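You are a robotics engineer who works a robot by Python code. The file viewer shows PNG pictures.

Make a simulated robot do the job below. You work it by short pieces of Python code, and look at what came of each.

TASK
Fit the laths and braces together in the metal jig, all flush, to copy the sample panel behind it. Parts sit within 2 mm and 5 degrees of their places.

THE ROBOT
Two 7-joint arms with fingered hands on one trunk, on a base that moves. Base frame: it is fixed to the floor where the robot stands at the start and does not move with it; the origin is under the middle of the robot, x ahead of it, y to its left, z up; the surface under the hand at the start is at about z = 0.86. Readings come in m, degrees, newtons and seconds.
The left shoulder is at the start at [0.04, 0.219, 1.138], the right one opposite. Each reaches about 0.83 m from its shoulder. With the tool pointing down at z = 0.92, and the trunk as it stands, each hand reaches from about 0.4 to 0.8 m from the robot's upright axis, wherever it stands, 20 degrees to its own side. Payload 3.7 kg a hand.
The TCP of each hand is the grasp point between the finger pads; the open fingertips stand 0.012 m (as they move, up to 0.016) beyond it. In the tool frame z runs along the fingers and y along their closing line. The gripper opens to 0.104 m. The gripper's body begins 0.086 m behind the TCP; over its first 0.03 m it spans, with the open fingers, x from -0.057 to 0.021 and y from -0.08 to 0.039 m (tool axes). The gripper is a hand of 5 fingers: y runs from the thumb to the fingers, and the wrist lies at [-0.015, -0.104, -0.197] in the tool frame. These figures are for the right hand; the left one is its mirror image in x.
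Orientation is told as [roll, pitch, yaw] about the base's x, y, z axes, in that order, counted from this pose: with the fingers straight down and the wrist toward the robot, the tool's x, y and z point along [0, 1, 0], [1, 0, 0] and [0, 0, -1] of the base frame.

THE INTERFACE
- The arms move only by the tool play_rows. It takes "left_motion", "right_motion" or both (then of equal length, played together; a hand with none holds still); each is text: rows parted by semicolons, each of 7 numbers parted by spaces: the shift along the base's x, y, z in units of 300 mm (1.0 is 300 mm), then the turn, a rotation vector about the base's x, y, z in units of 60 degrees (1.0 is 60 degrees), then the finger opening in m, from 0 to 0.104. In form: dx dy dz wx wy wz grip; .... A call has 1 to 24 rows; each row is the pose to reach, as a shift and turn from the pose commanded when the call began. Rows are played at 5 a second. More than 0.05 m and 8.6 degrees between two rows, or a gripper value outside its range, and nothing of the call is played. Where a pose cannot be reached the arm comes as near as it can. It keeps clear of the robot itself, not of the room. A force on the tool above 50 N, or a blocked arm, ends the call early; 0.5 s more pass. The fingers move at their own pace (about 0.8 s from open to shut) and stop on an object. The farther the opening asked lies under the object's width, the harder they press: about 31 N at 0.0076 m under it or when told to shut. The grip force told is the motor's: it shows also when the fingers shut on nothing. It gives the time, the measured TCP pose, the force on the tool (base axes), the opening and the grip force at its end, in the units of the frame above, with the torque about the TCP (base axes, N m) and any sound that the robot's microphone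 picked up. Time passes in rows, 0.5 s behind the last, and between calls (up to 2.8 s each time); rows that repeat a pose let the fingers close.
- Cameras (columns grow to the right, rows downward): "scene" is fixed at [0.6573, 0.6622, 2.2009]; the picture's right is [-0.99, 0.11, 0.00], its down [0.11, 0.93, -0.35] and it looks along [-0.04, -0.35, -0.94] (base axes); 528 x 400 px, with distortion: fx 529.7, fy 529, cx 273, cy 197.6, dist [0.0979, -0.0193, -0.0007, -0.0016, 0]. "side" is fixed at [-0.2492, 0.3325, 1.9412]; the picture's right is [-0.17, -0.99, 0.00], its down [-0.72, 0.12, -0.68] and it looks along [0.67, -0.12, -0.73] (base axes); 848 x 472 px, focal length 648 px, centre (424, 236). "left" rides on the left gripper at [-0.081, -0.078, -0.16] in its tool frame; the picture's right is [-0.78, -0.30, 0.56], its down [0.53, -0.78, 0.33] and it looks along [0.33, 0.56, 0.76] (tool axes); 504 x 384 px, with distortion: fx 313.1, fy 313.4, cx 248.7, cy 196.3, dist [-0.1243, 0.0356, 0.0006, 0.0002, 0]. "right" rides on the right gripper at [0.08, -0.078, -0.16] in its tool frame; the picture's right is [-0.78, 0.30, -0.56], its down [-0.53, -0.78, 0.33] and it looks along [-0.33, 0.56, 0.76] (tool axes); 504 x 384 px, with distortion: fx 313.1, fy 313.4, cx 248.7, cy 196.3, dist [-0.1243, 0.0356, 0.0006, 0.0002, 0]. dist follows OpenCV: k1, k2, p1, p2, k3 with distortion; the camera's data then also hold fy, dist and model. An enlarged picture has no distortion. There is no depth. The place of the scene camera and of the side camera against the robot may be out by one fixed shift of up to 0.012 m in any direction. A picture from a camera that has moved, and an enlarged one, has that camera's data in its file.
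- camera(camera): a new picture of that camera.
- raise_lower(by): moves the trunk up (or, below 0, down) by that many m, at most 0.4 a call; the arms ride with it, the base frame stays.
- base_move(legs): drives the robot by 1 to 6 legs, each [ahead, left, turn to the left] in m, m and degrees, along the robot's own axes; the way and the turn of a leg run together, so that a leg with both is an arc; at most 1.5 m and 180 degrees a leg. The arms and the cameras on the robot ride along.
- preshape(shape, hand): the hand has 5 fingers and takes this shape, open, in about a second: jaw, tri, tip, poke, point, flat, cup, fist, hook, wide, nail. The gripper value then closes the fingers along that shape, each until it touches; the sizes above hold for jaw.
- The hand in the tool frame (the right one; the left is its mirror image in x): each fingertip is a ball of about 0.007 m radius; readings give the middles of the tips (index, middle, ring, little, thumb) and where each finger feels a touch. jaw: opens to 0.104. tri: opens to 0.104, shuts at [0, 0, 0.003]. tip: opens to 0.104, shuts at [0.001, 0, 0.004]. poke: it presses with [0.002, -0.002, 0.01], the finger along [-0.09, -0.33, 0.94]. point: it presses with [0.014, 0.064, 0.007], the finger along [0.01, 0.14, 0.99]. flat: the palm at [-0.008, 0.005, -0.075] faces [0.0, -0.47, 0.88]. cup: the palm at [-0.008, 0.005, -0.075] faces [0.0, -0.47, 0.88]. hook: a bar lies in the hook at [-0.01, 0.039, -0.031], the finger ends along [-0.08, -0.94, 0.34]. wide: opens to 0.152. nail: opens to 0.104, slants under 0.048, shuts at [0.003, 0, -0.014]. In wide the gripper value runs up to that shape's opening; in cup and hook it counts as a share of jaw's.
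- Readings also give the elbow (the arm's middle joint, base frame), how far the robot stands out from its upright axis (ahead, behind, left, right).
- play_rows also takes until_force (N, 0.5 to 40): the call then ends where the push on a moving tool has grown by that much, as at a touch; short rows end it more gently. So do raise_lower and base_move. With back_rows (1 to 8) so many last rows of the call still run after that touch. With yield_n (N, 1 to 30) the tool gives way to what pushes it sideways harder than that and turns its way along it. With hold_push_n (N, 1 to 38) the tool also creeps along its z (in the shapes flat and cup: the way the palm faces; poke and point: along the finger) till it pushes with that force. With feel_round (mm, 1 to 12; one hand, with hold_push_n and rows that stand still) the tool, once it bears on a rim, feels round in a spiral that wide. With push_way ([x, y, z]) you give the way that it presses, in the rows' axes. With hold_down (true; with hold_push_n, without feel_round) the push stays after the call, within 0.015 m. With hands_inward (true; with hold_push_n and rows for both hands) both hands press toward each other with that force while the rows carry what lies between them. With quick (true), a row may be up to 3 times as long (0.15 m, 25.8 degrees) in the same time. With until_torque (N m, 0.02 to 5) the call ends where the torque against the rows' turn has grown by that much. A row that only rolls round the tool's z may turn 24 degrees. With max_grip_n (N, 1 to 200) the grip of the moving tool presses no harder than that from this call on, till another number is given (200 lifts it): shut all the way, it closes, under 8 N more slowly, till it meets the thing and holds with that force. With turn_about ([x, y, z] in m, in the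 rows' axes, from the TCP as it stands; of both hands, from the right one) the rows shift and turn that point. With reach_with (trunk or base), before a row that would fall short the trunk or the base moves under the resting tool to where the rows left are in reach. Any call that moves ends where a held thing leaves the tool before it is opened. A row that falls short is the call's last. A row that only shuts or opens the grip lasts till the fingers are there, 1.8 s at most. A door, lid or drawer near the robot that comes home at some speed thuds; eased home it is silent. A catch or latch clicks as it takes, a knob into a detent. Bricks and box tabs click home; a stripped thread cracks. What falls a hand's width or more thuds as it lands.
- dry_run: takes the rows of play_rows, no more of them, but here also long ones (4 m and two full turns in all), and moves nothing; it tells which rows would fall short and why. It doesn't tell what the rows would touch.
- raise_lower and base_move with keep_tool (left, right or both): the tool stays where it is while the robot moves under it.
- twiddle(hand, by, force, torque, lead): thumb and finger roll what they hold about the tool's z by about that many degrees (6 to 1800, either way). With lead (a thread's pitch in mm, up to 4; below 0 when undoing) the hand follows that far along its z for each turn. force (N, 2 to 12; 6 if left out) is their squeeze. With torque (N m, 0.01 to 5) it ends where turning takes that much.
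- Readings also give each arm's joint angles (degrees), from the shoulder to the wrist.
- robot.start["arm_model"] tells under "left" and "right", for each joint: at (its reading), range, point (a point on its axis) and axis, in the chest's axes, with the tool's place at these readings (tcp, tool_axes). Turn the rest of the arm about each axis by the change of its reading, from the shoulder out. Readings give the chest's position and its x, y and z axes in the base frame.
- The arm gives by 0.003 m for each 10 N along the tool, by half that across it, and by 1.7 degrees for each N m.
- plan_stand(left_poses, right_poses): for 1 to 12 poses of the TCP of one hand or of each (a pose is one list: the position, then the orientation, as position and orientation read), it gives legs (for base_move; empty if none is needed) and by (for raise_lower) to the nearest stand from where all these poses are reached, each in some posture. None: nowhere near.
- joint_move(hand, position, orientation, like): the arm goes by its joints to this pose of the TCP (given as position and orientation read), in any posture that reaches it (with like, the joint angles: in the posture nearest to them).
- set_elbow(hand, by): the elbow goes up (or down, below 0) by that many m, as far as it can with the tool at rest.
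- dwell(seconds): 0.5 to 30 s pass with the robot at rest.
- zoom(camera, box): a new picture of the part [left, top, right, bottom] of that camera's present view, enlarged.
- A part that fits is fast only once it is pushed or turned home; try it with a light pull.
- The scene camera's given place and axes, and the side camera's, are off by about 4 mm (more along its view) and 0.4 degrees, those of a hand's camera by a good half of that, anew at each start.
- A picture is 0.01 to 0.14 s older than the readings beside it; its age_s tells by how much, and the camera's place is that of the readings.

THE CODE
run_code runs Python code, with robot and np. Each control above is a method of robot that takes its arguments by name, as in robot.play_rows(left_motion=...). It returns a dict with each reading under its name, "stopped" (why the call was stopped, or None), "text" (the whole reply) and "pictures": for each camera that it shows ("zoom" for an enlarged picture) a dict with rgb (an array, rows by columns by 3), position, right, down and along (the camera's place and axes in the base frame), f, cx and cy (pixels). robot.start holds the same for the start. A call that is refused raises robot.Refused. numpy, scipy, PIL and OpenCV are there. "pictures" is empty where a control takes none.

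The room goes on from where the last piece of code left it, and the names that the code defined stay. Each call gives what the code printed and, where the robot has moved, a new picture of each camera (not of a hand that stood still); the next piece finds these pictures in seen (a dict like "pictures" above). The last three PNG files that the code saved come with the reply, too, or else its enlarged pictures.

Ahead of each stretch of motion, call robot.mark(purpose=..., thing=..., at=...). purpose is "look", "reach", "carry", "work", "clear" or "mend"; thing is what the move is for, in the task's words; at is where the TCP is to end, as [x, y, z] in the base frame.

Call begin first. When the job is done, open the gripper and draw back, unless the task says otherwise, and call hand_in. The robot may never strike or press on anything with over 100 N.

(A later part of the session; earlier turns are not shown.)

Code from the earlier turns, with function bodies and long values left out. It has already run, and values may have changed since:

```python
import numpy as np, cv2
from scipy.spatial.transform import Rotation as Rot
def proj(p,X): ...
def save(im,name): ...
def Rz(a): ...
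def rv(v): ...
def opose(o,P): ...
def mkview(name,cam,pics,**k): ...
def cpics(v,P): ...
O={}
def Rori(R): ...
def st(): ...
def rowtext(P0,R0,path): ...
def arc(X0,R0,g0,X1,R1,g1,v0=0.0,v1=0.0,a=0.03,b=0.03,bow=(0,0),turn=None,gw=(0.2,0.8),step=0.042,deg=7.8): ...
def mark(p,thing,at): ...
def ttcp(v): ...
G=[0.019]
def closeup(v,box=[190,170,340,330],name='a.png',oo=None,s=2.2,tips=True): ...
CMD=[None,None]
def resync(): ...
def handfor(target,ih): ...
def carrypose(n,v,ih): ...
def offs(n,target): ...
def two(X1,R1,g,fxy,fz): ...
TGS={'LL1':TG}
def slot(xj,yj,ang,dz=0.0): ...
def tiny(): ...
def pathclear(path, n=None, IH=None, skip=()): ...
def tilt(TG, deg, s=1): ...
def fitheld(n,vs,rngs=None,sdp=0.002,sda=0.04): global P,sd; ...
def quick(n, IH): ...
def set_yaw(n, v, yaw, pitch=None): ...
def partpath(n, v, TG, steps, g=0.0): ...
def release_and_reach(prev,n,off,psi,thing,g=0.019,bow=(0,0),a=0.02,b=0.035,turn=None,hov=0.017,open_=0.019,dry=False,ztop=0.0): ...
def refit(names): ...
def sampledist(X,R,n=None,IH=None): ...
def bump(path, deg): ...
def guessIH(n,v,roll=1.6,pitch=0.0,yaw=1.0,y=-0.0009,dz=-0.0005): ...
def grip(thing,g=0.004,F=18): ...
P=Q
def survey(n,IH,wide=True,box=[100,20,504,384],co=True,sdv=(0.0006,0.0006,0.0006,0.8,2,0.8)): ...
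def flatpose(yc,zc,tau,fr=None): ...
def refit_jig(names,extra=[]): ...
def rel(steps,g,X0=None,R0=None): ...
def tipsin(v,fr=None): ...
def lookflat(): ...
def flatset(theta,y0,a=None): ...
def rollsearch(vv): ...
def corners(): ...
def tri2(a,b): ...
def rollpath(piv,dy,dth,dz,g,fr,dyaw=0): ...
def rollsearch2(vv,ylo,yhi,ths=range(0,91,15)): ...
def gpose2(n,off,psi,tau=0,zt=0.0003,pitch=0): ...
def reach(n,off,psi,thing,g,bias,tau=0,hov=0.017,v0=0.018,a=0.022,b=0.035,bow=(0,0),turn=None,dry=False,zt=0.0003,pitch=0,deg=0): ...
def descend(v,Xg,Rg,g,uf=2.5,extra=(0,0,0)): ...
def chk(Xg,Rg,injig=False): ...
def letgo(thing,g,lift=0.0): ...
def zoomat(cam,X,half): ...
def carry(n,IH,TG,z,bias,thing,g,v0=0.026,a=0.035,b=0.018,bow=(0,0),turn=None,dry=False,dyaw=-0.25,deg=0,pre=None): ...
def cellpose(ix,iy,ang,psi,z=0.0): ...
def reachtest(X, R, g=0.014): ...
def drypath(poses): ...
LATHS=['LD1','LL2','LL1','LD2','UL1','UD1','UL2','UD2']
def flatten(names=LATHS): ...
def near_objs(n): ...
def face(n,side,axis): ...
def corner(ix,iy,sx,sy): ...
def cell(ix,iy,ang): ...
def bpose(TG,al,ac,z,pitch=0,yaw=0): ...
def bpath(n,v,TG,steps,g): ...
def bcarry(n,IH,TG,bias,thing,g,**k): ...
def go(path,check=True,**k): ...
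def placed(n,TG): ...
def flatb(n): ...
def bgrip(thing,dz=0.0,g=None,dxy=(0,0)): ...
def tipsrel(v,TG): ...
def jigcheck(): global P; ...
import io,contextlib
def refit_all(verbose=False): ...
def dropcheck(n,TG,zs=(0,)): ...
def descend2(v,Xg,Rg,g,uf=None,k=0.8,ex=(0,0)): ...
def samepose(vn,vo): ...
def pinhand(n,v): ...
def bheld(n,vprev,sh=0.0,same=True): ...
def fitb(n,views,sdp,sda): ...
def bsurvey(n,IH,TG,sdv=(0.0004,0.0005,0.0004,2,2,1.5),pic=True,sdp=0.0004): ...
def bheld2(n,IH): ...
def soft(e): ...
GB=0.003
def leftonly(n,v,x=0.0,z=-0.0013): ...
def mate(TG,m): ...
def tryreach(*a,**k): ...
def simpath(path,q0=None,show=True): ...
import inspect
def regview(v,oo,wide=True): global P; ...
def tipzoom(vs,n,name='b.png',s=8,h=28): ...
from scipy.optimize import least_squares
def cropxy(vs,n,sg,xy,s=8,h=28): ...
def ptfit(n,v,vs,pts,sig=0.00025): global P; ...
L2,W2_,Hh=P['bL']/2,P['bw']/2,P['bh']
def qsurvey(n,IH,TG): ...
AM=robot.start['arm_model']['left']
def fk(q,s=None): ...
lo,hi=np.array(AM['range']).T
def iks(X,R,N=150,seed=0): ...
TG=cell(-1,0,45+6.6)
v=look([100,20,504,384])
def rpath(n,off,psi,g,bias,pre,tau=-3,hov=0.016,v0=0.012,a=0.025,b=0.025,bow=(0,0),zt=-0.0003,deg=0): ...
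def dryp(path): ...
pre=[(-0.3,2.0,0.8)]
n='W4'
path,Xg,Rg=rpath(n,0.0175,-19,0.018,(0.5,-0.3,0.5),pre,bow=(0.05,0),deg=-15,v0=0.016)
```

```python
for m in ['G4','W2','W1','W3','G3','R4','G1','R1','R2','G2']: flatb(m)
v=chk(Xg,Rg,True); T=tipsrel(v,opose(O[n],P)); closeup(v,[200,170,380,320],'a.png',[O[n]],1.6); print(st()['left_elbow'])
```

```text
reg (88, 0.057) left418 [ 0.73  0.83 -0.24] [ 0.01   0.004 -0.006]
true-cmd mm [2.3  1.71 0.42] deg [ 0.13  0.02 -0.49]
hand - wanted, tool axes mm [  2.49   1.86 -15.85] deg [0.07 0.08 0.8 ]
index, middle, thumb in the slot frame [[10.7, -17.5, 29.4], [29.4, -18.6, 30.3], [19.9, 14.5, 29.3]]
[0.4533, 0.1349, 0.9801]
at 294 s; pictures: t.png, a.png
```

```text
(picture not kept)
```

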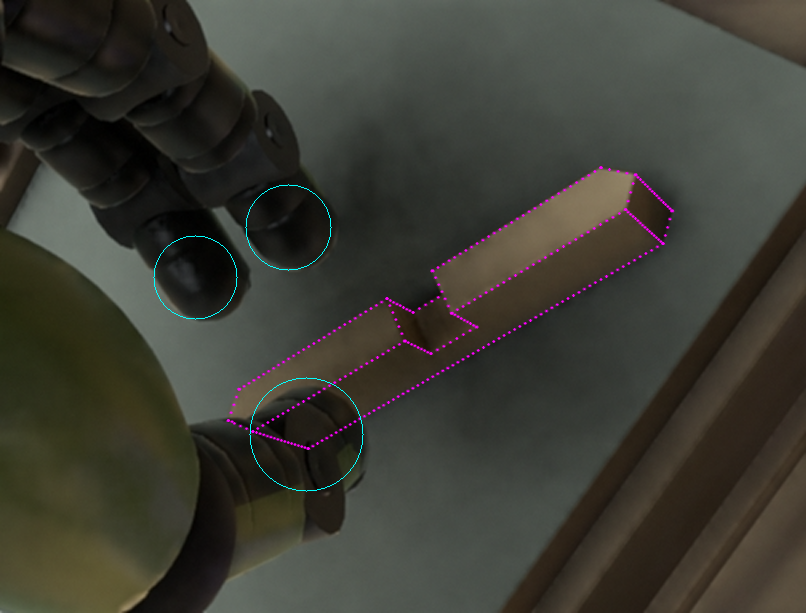

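```python
E=np.array(st()['left_elbow'])
z1=zoomat('side',E,70); z2=zoomat('scene',E,50)
S0=st(); q0=np.array(S0['left_joint angles'])
def axes(q,s):
    R=np.eye(3); out=[]
    for i in range(7):
        a=np.array(AM['axis'][i]); a=a/np.linalg.norm(a); out.append(np.array(s['chest axes']).T@R@a); R=R@rv(a*np.radians(q[i]-AM['at'][i]))
    return out
print(np.round(axes(q0,S0)[3],2),np.round(fk(q0,S0)[2],3))
def ring(z,c,ax,r,col):
    u=np.cross(ax,[1,0,0]); u/=np.linalg.norm(u); w=np.cross(ax,u)
    for t in np.linspace(0,6.28,80):
        p=proj(z,c+r*(np.cos(t)*u+np.sin(t)*w)); cv2.circle(z['im'],(int(p[0]),int(p[1])),1,col,-1)
ax=axes(q0,S0)[3]; ax=ax*np.sign(ax[2])
for z,nm in((z1,'a.png'),(z2,'b.png')):
    z['im']=z['rgb'].copy(); ring(z,E+0.045*ax,ax,0.045,(255,0,255)); ring(z,E-0.045*ax,ax,0.045,(0,255,255)); save(z['im'],nm)
```

```text
[-0.4  -0.28 -0.87] [[ 0.172 -0.02   1.134]
 [ 0.187  0.047  1.134]
 [ 0.265  0.078  1.088]
 [ 0.454  0.132  0.983]
 [ 0.442  0.043  1.017]
 [ 0.381 -0.127  1.1  ]
 [ 0.414 -0.139  1.058]]
at 294 s; pictures: a.png, b.png
```

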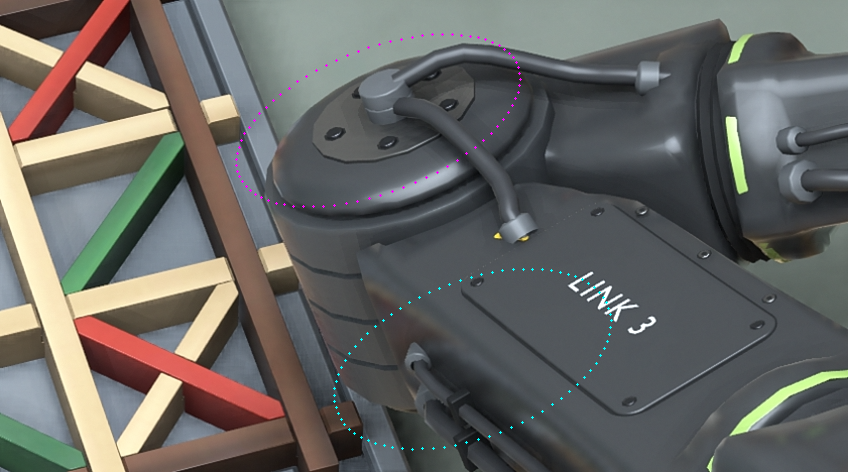

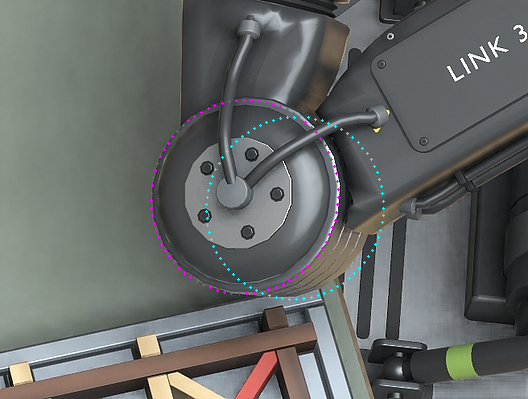

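```python
mark('reach','light brace',Xg)
r=robot.set_elbow(hand='left',by=0.09); print({k:r[k] for k in ['stopped','left_position','left_orientation','left_joint angles','left_elbow','left_wrist_force']})
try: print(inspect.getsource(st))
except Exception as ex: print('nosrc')
v=chk(Xg,Rg,True); T=tipsrel(v,opose(O[n],P)); print(CMD[0],Rori(CMD[1]))
```

```text
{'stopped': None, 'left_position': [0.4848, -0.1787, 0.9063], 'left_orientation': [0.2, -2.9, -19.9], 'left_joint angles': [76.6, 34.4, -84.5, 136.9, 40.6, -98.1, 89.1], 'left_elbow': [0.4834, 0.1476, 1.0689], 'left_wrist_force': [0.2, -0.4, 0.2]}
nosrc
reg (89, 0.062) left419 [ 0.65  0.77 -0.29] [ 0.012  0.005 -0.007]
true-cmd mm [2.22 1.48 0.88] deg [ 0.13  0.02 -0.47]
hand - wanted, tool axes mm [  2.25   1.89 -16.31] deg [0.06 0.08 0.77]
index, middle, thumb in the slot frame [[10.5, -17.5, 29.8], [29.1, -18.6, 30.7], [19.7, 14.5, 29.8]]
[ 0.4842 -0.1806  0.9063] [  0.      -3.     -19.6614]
at 295 s; pictures: scene, side, t.png
```

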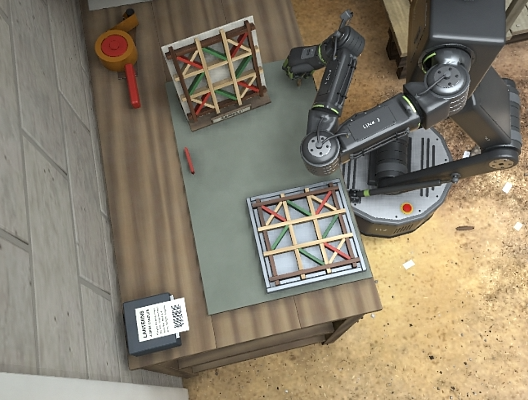

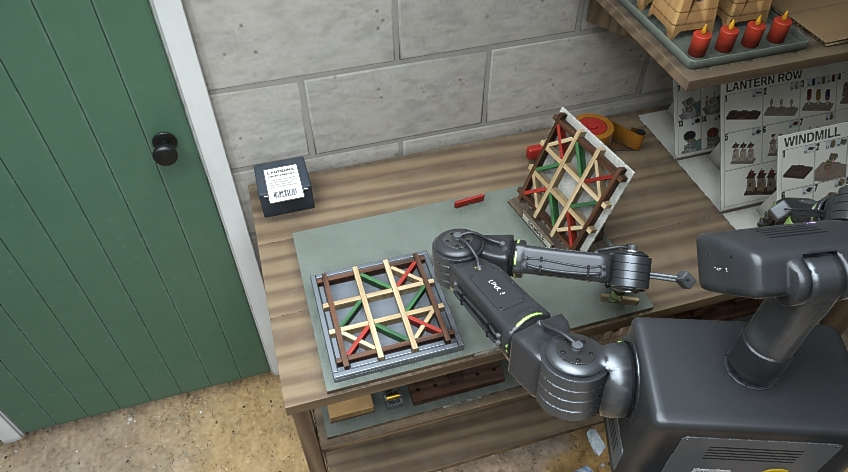

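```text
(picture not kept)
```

```python
mark('reach','light brace',Xg); descend2(v,Xg,Rg,0.018,ex=(0.8,0.5))
v=chk(Xg,Rg,True); T=tipsrel(v,opose(O[n],P)); closeup(v,[200,170,380,320],'a.png',[O[n]],1.6); print(st()['left_elbow'])
```

```text
t 295.8 stop None pos [0.4835, -0.1812, 0.8903] [-0.1, -2.9, -19.1] F [1.2, -0.5, 0.6] w 0.0179 grip 0.1 q [74.4, 33.9, -86.2, 136.3, 37.2, -97.8, 90.3] chest [0.1003, -0.157, 1.1304]
reg (89, 0.053) left420 [0.91 0.5  0.38] [-0.003  0.008  0.011]
true-cmd mm [1.95 0.59 0.79] deg [-0.    0.09 -0.34]
hand - wanted, tool axes mm [-0.2   0.63 -0.02] deg [ 0.02 -0.14 -0.13]
index, middle, thumb in the slot frame [[8.2, -17.3, 13.6], [26.9, -18.1, 14.4], [17.0, 14.9, 13.5]]
[0.4833, 0.1436, 1.0585]
at 296 s; pictures: scene, left, side, t.png, a.png
```

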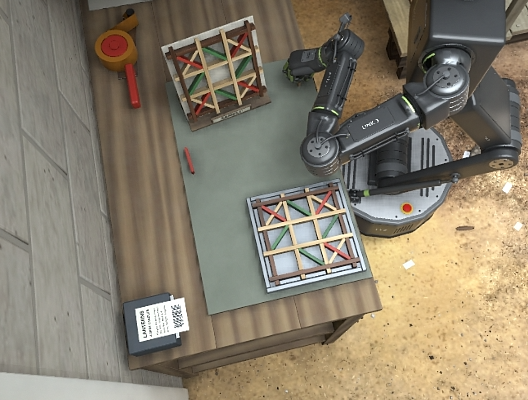

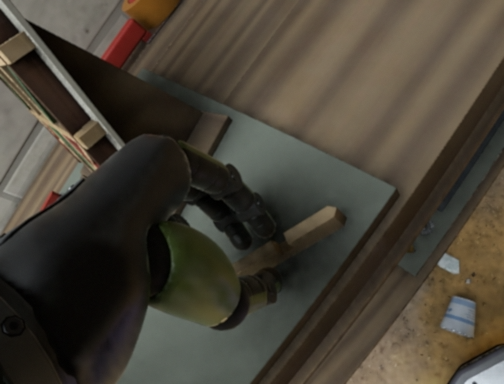

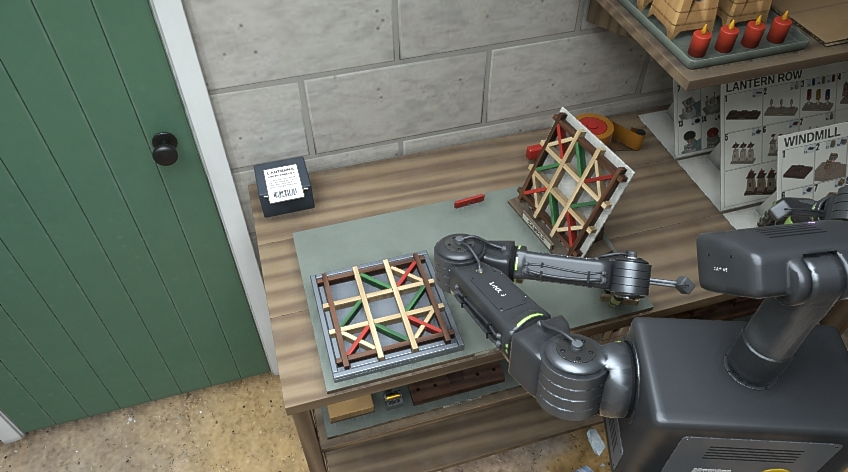

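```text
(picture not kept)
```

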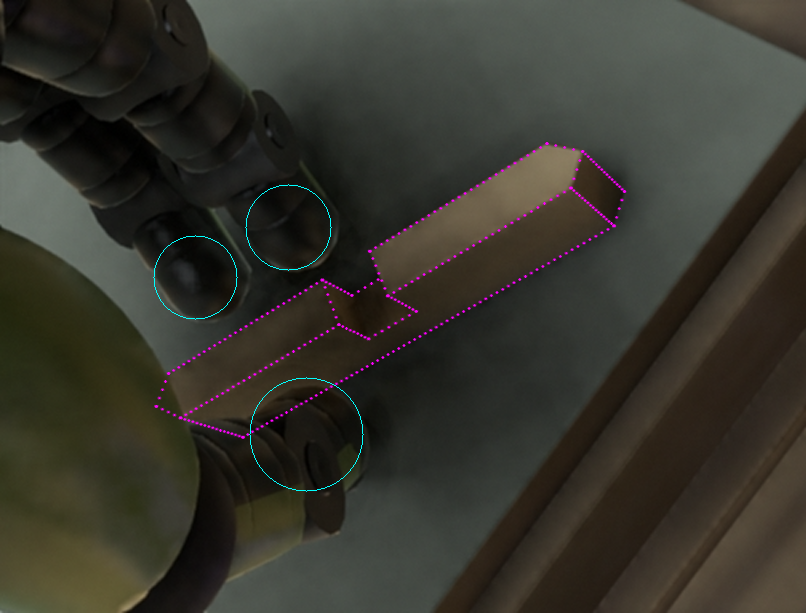

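```python
bgrip('light brace',-1.0)
v,IH=bheld(n,v,same=True)
```

```text
t 297.7 stop None pos [0.4825, -0.1818, 0.8904] [-0.1, -2.9, -19.1] F [-0.5, -0.7, 0.4] w 0.0058 grip 16.4 q [74.3, 33.8, -86.3, 136.2, 37.0, -97.8, 90.4] chest [0.1002, -0.1571, 1.1304]
   | left_mean force: [0.0, 0.13, 0.05]
   | left_touch: [[-0.0078, 0.0047, 0.0033], [0.0085, 0.0033, 0.0024], -, -, [-0.0001, -0.0041, 0.0019]]
   | right_mean force: [0.06, 0.23, -0.11]
[[-7.8  9.1  3. ]
 [ 8.1  9.5  2.4]
 [ 0.1 -8.4  2.6]]
fit W4 [('left', 146, 0.091), ('scene', 84, 0.157), ('side', 175, 0.234)] sd [0.09 0.07 0.14] [0.13 0.32 0.25]
in hand: top [-17.22  -1.81  -2.51] roll,pitch,yaw [3.92 0.51 0.39]
at 298 s; pictures: scene, left, side, t.png, a.png
```

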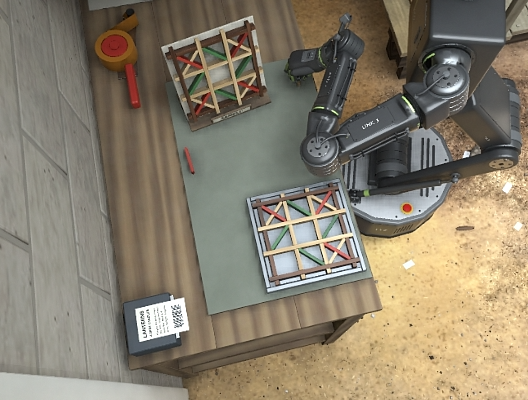

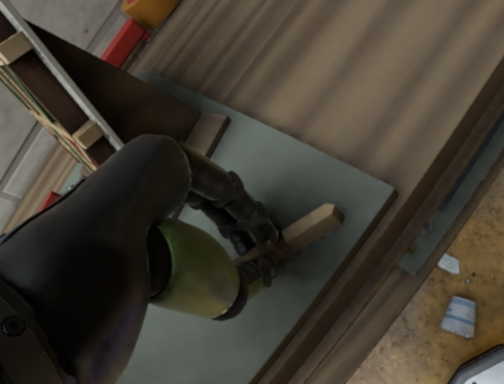

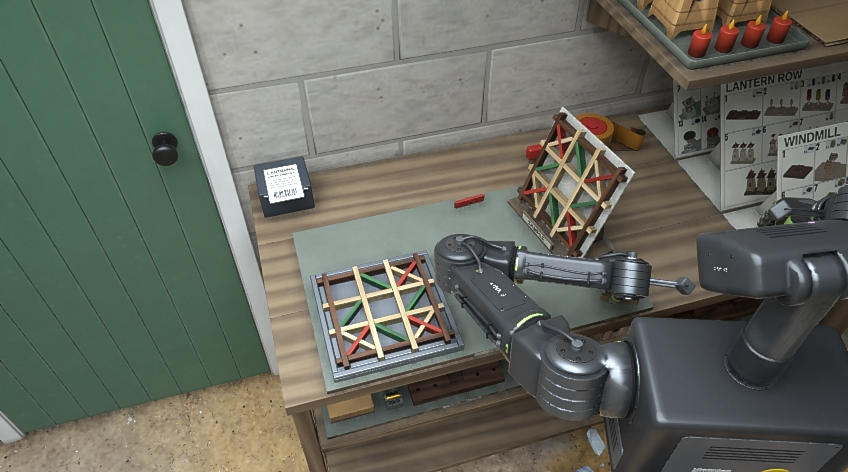

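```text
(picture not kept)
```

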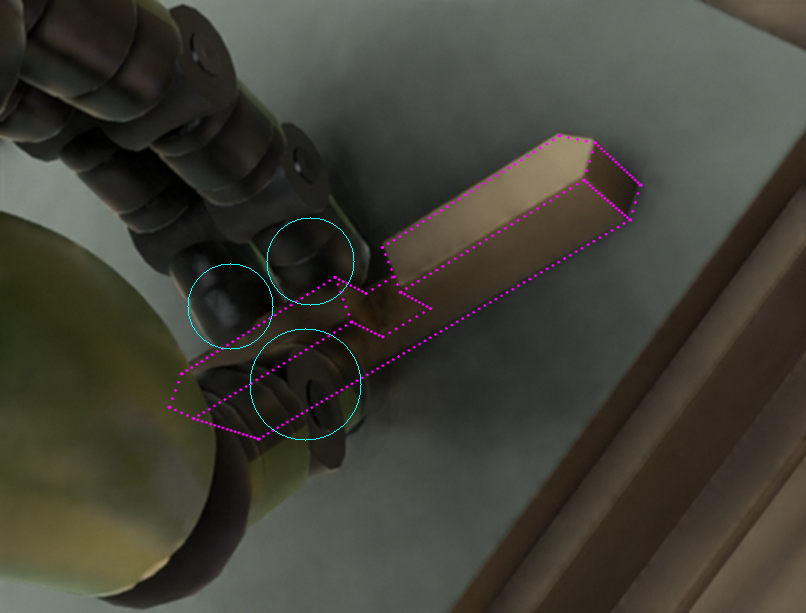

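```python
def simq(path,q0,s,sub=4,W=np.ones(7)):
    q=np.array(q0,float); X0,R0,_=fk(q,s); dX=X0-CMD[0]; out=[]; prev=(CMD[0],CMD[1])
    for X,R,g in path:
        for f in np.arange(1,sub+1)/sub:
            Xm=prev[0]+(X-prev[0])*f+dX; Rm=rv(Rot.from_matrix(R@prev[1].T).as_rotvec()*f)@prev[1]
            for it in range(4):
                Xc,Rc,pts=fk(q,s); A=axes(q,s); J=np.array([np.concatenate([np.cross(A[i],Xc-pts[i]),A[i]*0.3]) for i in range(7)]).T
                e=np.concatenate([Xm-Xc,Rot.from_matrix(Rm@Rc.T).as_rotvec()*0.3]); Jw=J*W
                q=np.clip(q+np.degrees(W*(Jw.T@np.linalg.solve(Jw@Jw.T+1e-5*np.eye(6),e))),lo,hi)
        prev=(X,R); out.append((q.copy(),fk(q,s)[2][3]))
    return out
def drycarry(n,IH,T2,z,bias,**k):
    buf=io.StringIO()
    with contextlib.redirect_stdout(buf): path=carry(n,IH,T2,z,bias,'x',GB,dry=True,**k)
    return path,dryp(path),buf.getvalue().split('\n')[1]
TG=cell(1,1,135+6.6); TGS[n]=TG; T2=bpose(TG,-1.5,0,0,5); S0=st()
for bow,deg in [((0,0),0),((0,0),-15),((0.02,0),-15),((0.01,0),-25)]:
    path,res,cl=drycarry(n,IH,T2,0.0235,(1.0,0.8,0.0),v0=0.012,a=0.035,b=0.02,bow=bow,deg=deg)
    print(bow,deg,len(path),res,min(sampledist(X,R,n,IH) for X,R,g in path)); print(cl)
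    o=simq(path,S0['left_joint angles'],S0); print([np.round(e,2).tolist() for q,e in o[::2]],np.round(o[-1][0]))
tiny()
```

```text
diagonal 78.93 play +- 0.6 centre off nominal [0.02 0.24]
(0, 0) 0 17 left hand would fall short: row 4, 5, 6, 7, 8, 9, 10, 11, 12, 13 (row 4: joint 4 at its end (1 is at the shoulder); short by 0.009 m and 1.0 degrees;  50
clear :99 :99 :99 :99 :99 :99 :99 :99 :99 UD2:16 UD2:16 UL2:15 LL1:15 G1:13 LL1:11 LL1:8 LL1:3
[[0.48, 0.14, 1.06], [0.47, 0.19, 1.08], [0.41, 0.26, 1.09], [0.34, 0.32, 1.11], [0.27, 0.35, 1.13], [0.22, 0.36, 1.15], [0.2, 0.36, 1.15], [0.19, 0.36, 1.15], [0.2, 0.36, 1.15]] [ 73. 106. -81. 110.  52. -67.  82.]
(0, 0) -15 17 left hand would fall short: row 4, 5, 6, 7, 8, 9, 10, 11, 12 (row 4: joint 4 at its end (1 is at the shoulder); short by 0.011 m and 1.0 degrees; anot 49
clear :99 :99 :99 :99 :99 :99 :99 :99 :99 UD2:16 UD2:16 UL2:15 LL1:15 G1:13 LL1:11 LL1:8 LL1:3
[[0.48, 0.14, 1.06], [0.46, 0.2, 1.08], [0.39, 0.29, 1.1], [0.3, 0.34, 1.12], [0.23, 0.36, 1.14], [0.19, 0.36, 1.15], [0.18, 0.36, 1.16], [0.19, 0.36, 1.15], [0.2, 0.36, 1.15]] [ 74. 106. -81. 110.  52. -67.  82.]
(0.02, 0) -15 17 every row is in reach 44
clear :99 :99 :99 :99 :99 :99 :99 :99 :99 UD2:15 UD2:16 LL1:16 LL1:15 G1:13 LL1:11 LL1:8 LL1:3
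[[0.48, 0.14, 1.06], [0.46, 0.2, 1.08], [0.39, 0.28, 1.1], [0.32, 0.34, 1.12], [0.25, 0.36, 1.14], [0.21, 0.36, 1.15], [0.19, 0.36, 1.15], [0.19, 0.36, 1.15], [0.2, 0.36, 1.15]] [ 74. 106. -81. 110.  52. -67.  82.]
(0.01, 0) -25 17 left hand would fall short: row 5, 6 (row 5: joint 4 at its end (1 is at the shoulder); short by 0.031 m and 1.0 degrees; another posture of the arm r 46
clear :99 :99 :99 :99 :99 :99 :99 :99 :99 UD2:16 UD2:16 UL2:16 LL1:15 G1:13 LL1:11 LL1:8 LL1:3
[[0.48, 0.14, 1.06], [0.46, 0.21, 1.08], [0.38, 0.3, 1.1], [0.29, 0.35, 1.13], [0.23, 0.36, 1.14], [0.19, 0.36, 1.15], [0.18, 0.36, 1.16], [0.19, 0.36, 1.15], [0.2, 0.36, 1.15]] [ 75. 106. -82. 110.  52. -67.  82.]
at 298 s; pictures: scene, side, t.png
```

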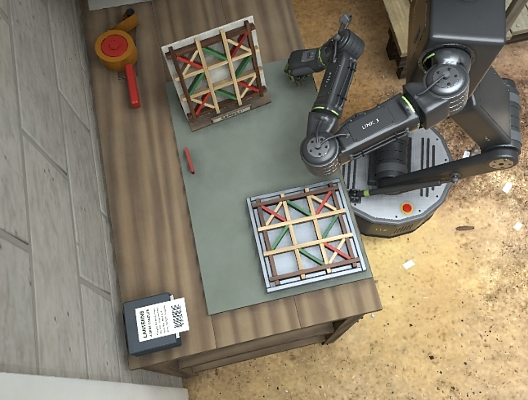

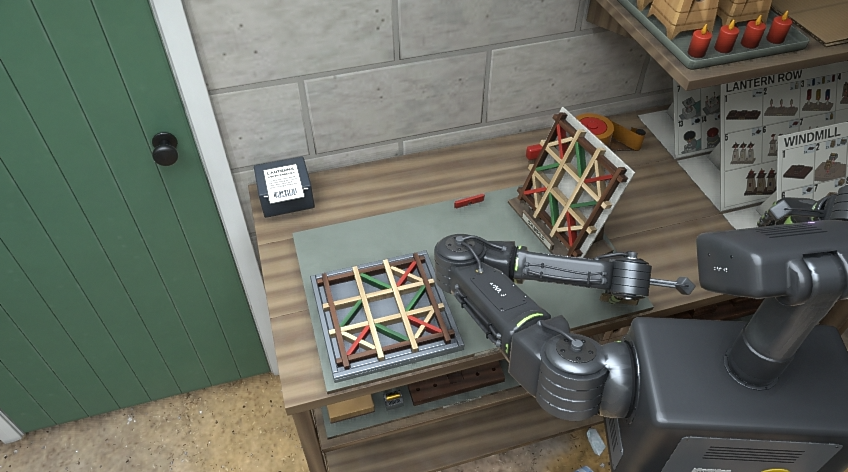

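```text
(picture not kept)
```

```python
kw=dict(v0=0.012,a=0.035,b=0.02,bow=(0.035,0),deg=-12)
path,res,cl=drycarry(n,IH,T2,0.0235,(1.0,0.8,0.0),**kw); sdm=min(sampledist(X,R,n,IH) for X,R,g in path); print(res,sdm)
assert res.startswith('every') and sdm>30
carry(n,IH,T2,0.0235,(1.0,0.8,0.0),'light brace',GB,**kw)
v,vs,vd,IH,e,w=bsurvey(n,IH,TG,sdv=(0.0006,0.0006,0.0006,2,3,1.5)); tipzoom(vs,n)
```

```text
every row is in reach 39
18 rows
clear :99 :99 :99 :99 :99 :99 :99 :99 :99 :99 LL1:15 G4:16 G3:15 LL1:14 LL1:13 LL1:11 LL1:8 LL1:3
t 302.5 stop None pos [0.5767, 0.3696, 0.9223] [-4.2, -4.0, 51.3] F [0.3, -0.6, 0.2] w 0.0062 grip 13.8 q [72.6, 105.6, -80.3, 110.6, 51.6, -67.1, 82.2] chest [0.1011, -0.1537, 1.1292]
   | left_touch: [[-0.009, 0.0037, 0.003], [0.0087, 0.0043, 0.0032], -, -, [0.0001, -0.0032, 0.0022]]
reg (584, 0.074) left424 [-1.7   1.37 -0.22] [0.074 0.075 0.01 ]
true-cmd mm [-0.83  2.52 -0.92] deg [ 0.28  0.12 -0.2 ]
fit W4 [('left', 140, 0.095)] sd [0.18 0.21 0.33] [0.42 0.37 0.79]
in hand: top [-17.66  -2.63   1.  ] roll,pitch,yaw [ 3.6  -5.26 -4.08]
W4 ends (along,across,up) mm [ 2.3   3.47 18.09] [ 2.02 -2.89 19.74] roll,pitch,yaw [-0.64 -1.19 -4.7 ]
at 302 s; pictures: scene, left, side, t.png, a.png, b.png
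```

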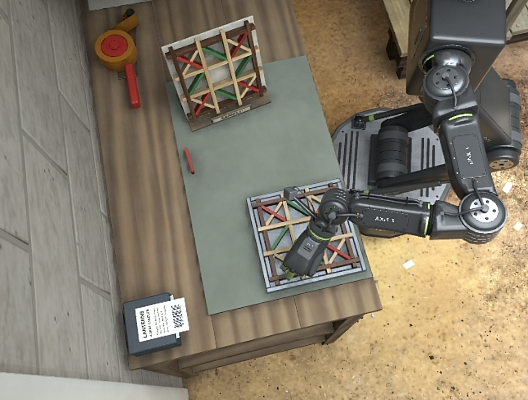

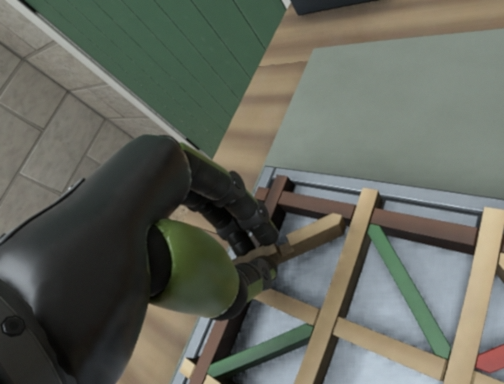

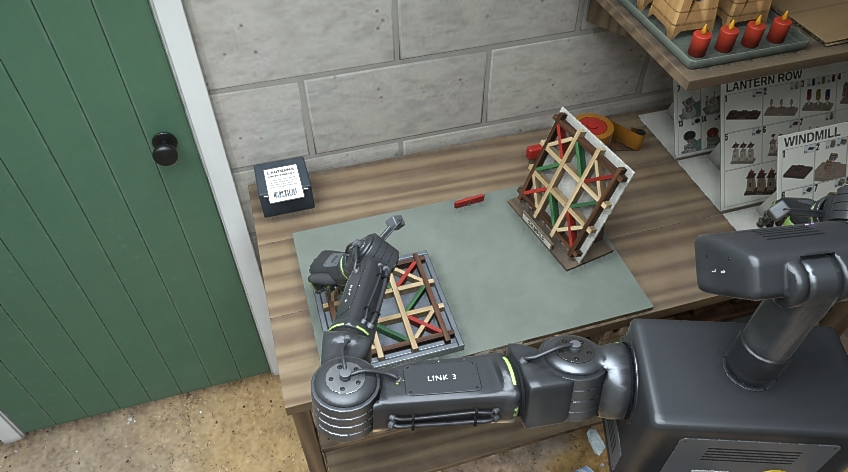

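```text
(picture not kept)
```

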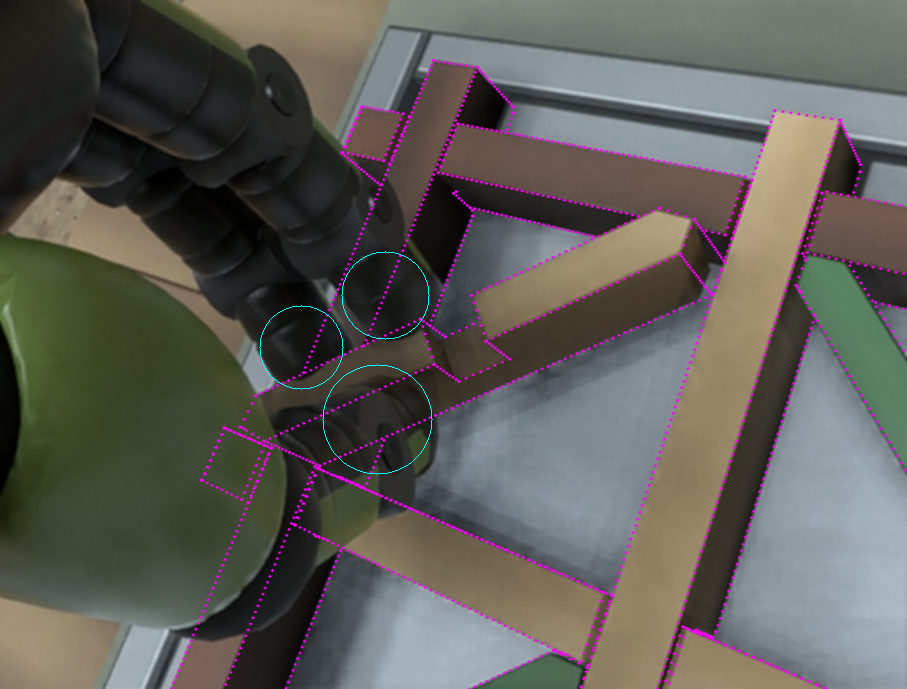

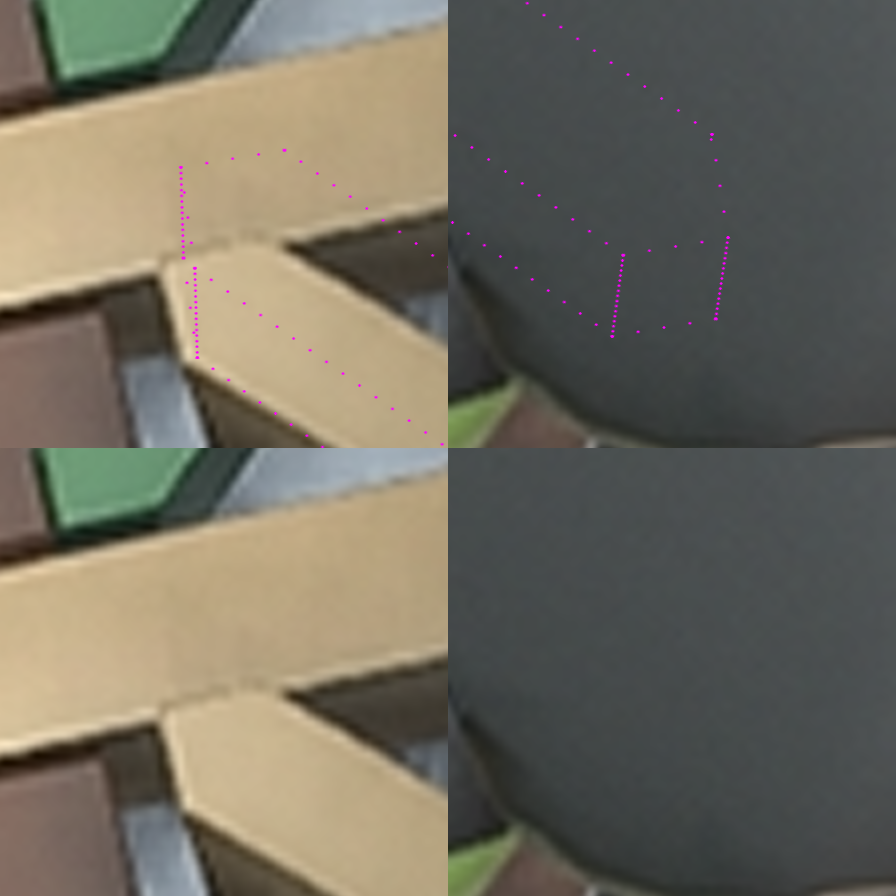

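```python
pts=[((-L2,0,Hh),cropxy(vs,n,-1,(161,265))),((-L2+W2_,W2_,Hh),cropxy(vs,n,-1,(268,238))),((-L2+W2_,-W2_,Hh),cropxy(vs,n,-1,(185,360)))]
R_=np.diag([1,-1,-1.])@rv(np.radians([3.6,-9.5,0.0])); piv=np.array([0,-0.0012,0.003]); IHp=(R_,piv+R_@np.array([-0.0172,0,-(P['bh']-0.005)])); carrypose(n,v,IHp)
for k in range(2): ptfit(n,v,vs,pts)
IH=pinhand(n,v); e,w=offs(n,TG); tipzoom(vs,n)
closeup(v,[220,170,380,310],'a.png',[O[k] for k in [n]+LATHS],2.2)
```

```text
left (53, 0.21) points [-0.35 -0.33 -0.44  0.14 -0.62  0.03]
left (65, 0.244) points [-0.32 -0.22 -0.43  0.24 -0.59  0.04]
in hand: top [-16.22  -0.04   4.68] roll,pitch,yaw [ 0.97 -7.06 -2.7 ]
W4 ends (along,across,up) mm [ 3.92 -1.29 13.34] [ 3.7  -5.45 17.42] roll,pitch,yaw [-3.23 -2.92 -3.16]
at 302 s; pictures: b.png, a.png
```

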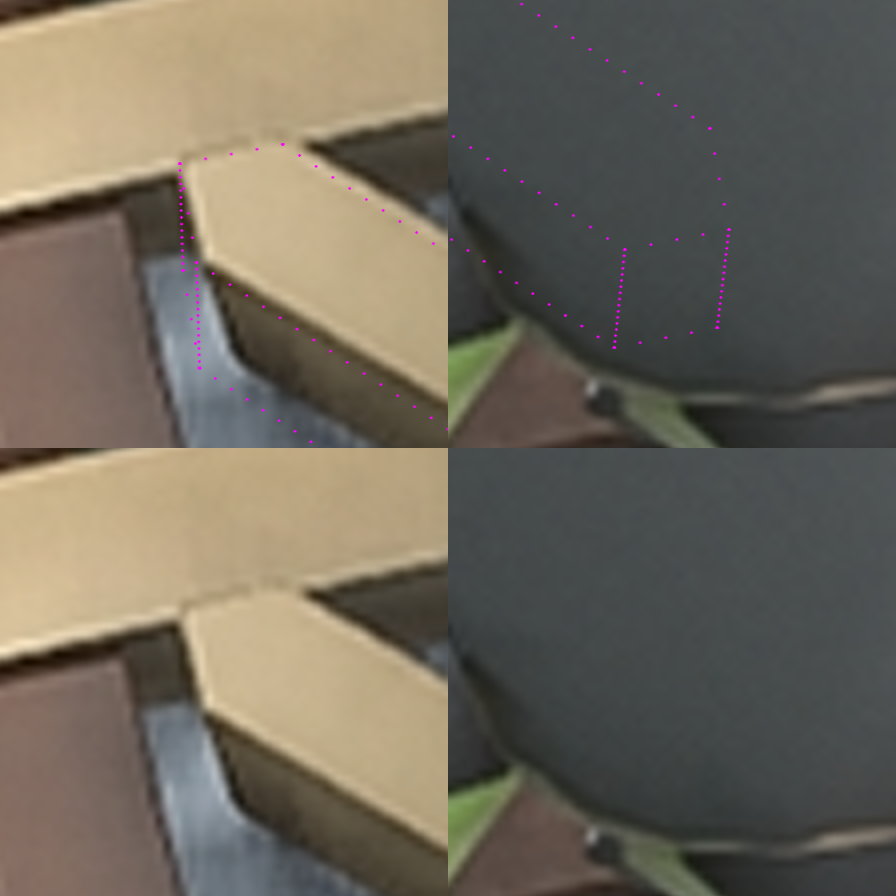

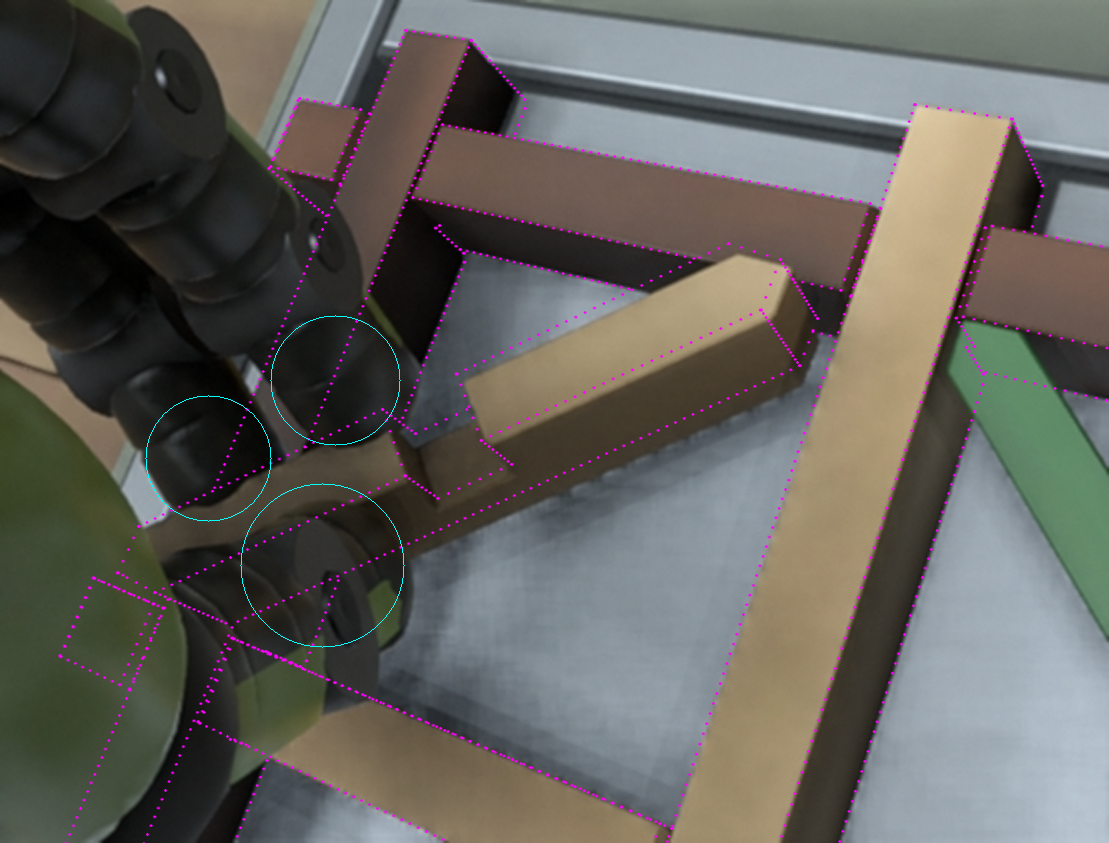

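```python
def zpic(v,box):
    z=robot.zoom(camera='left',box=box)['pictures']['zoom']; vz=mkview(v['name'],'left',z); vz['piv']=v['piv']; return cpics(vz,P)[0]
def ptfit2(n,obs,pri=None):
    keys=[n+'.'+k for k in('x','y','z','a','rx','ry')]; x0=np.array([P[k] for k in keys]); sc=np.array([.01]*3+[.2]*3)
    def f(x):
        Q=dict(P); Q.update(zip(keys,x)); R,t=opose(O[n],Q); r=[]
        for pc,q,u,sig in obs:
            W=t+R@np.array(q); r.append((proj(pc,W)-u)*((W-pc['position'])@pc['along'])/pc['f']/sig)
        r.append((x-x0)/sc)
        if pri: r.append(pri(R,t))
        return np.concatenate(r)
    s_=least_squares(f,x0,x_scale=sc); P.update(zip(keys,s_.x)); print('res/sigma',np.round(s_.fun,1))
pl=zpic(v,[220,170,380,310]); pc=cpics(vs,P)[0]
obs=[(pc,q,u,0.00025) for q,u in pts]+[(pc,(-L2+W2_,-W2_,0),cropxy(vs,n,-1,(238,363)),0.0003)]
for q,u in [((-L2+W2_,-W2_,Hh),(738,254)),((-L2,0,Hh),(792,269)),((-L2+W2_,W2_,Hh),(771,322)),((-L2+W2_,W2_,0),(803,381)),((-L2,0,0),(817,330))]:
    obs.append((pl,q,np.array(u)/2.2,0.0002))
Xt,Rt=ttcp(v)
def pri(R,t):  # the brace's mid plane passes between the fingertips
    q=(Xt+Rt@np.array([0,-0.0012,0.003])-t)@R; return np.array([q[1]/0.0005,(q[0]-0.0172)/0.001,(q[2]-0.0125)/0.0012])
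ptfit2(n,obs,pri); IH=pinhand(n,v); e,w=offs(n,TG)
fitheld(n,[v],None,0.0003,0.01); IH=pinhand(n,v); e,w=offs(n,TG); tipzoom(vs,n)
closeup(v,[220,170,380,310],'a.png',[O[k] for k in [n]+LATHS],2.2)
```

```text
res/sigma [-0.7 -1.4 -1.3 -0.6 -1.2 -0.8 -2.7  0.9 -0.9  0.7 -0.9  0.5 -0.2 -0.8 -1.7  0.1  0.3  2.2 -0.2 -0.1  0.   0.2  0.  -0.3 -0.8 -0.6  2.5]
in hand: top [-16.63  -1.88   4.2 ] roll,pitch,yaw [  1.47 -10.69  -1.04]
W4 ends (along,across,up) mm [ 4.81 -0.48 11.42] [ 4.29 -2.16 20.25] roll,pitch,yaw [-2.69 -6.49 -1.39]
fit W4 [('left', 146, 0.122)] sd [0.11 0.15 0.25] [0.26 0.39 0.42]
in hand: top [-16.69  -1.57   4.08] roll,pitch,yaw [  2.4  -10.72  -1.03]
W4 ends (along,across,up) mm [ 4.78 -0.45 11.54] [ 4.25 -2.23 20.41] roll,pitch,yaw [-1.75 -6.53 -1.42]
at 302 s; pictures: b.png, a.png
```

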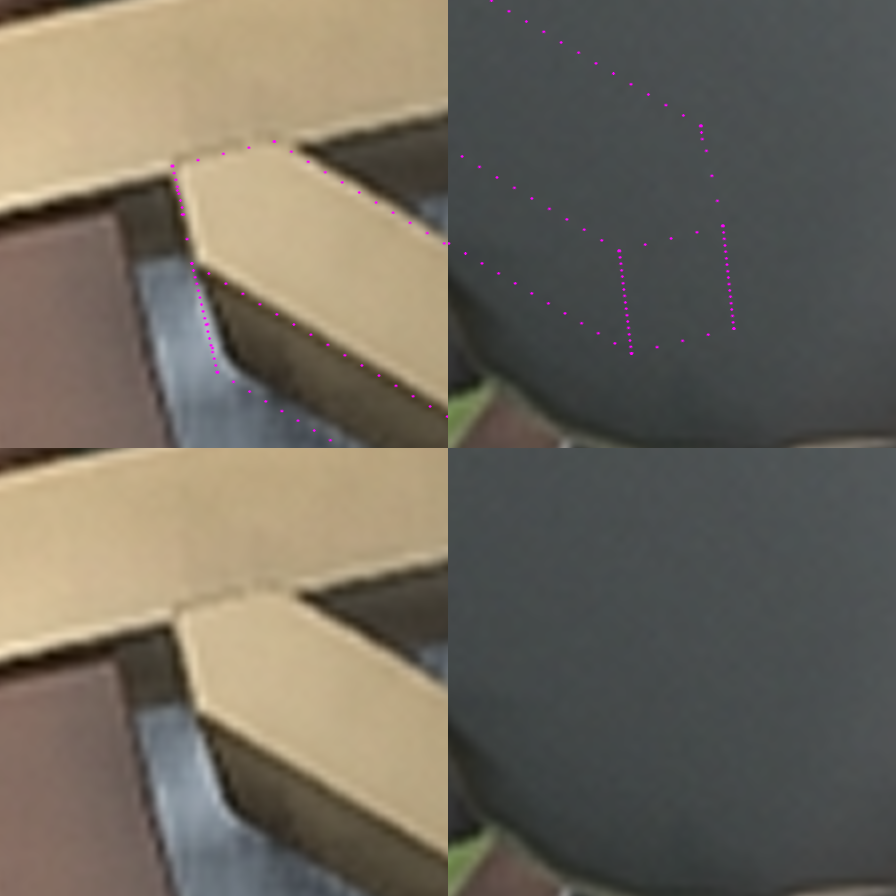

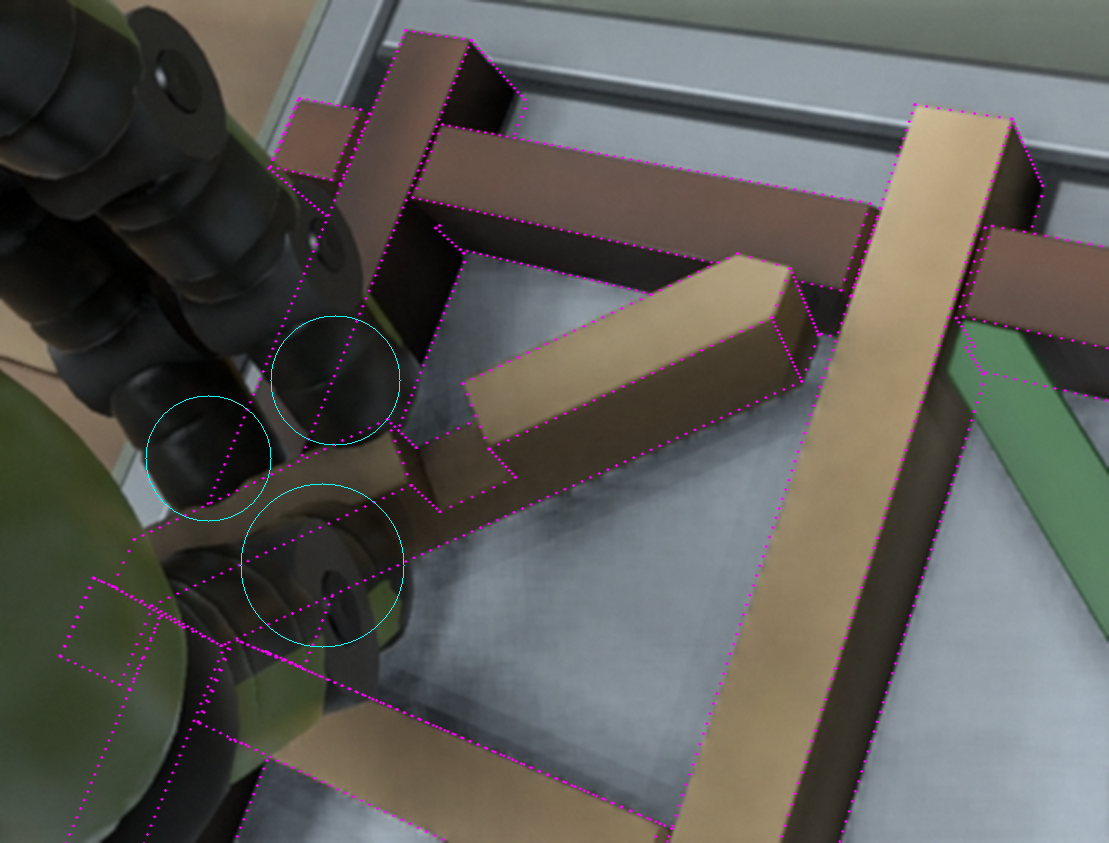

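```python
path,IH=bpath(n,v,TG,[(2.8,-0.7,16.2,-6,-0.7),(1.2,-0.3,16.3,-5.5,-0.2)],GB)
mark('carry','light brace',handfor(TG,IH)[0]); r=go(path,check=False,until_force=3)
if r['stopped']: resync()
v,vs=qsurvey(n,IH,TG); closeup(v,[220,170,380,310],'a.png',[O[k] for k in [n]+LATHS],2.2)
```

```text
t 303.4 stop None pos [0.5771, 0.3659, 0.9238] [-5.5, -2.0, 52.7] F [-0.6, -0.3, -0.7] w 0.0057 grip 11.8 q [73.0, 105.0, -79.6, 109.3, 54.2, -67.9, 82.1] chest [0.1011, -0.1536, 1.1292]
   | left_touch: [[-0.0092, 0.0047, 0.0027], [0.0084, 0.0036, 0.0037], -, -, [-0.0003, -0.0037, 0.0034]]
reg (594, 0.069) left427 [-1.35  1.46 -0.5 ] [ 0.059  0.036 -0.025]
true-cmd mm [-0.43  2.23 -0.  ] deg [ 0.05  0.16 -0.2 ]
W4 ends (along,across,up) mm [ 0.84 -0.1  13.6 ] [ 0.5  -0.39 20.9 ] roll,pitch,yaw [ 0.2  -5.39 -0.21]
at 303 s; pictures: scene, side, t.png, b.png, a.png
```

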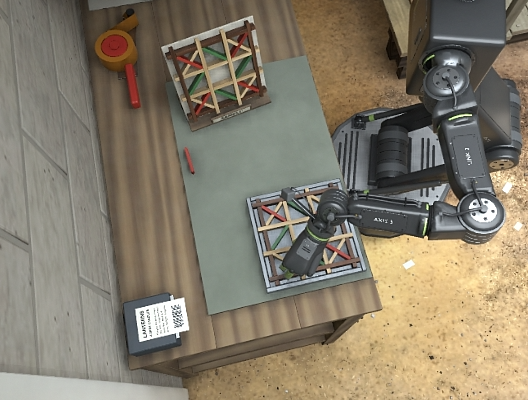

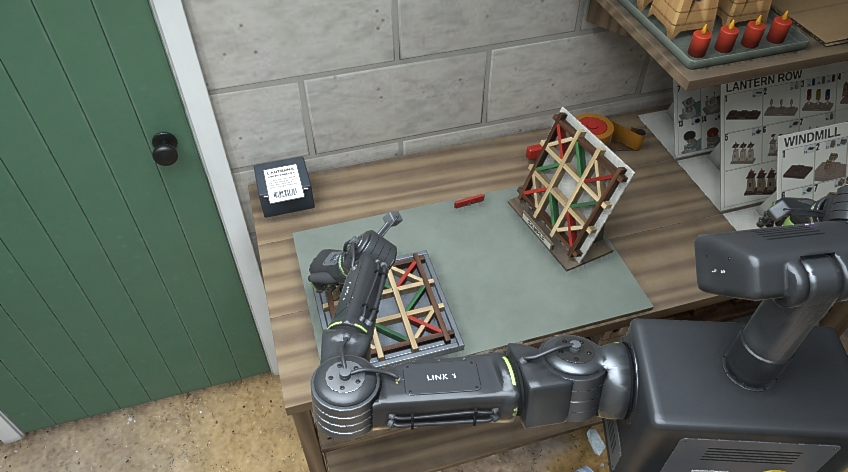

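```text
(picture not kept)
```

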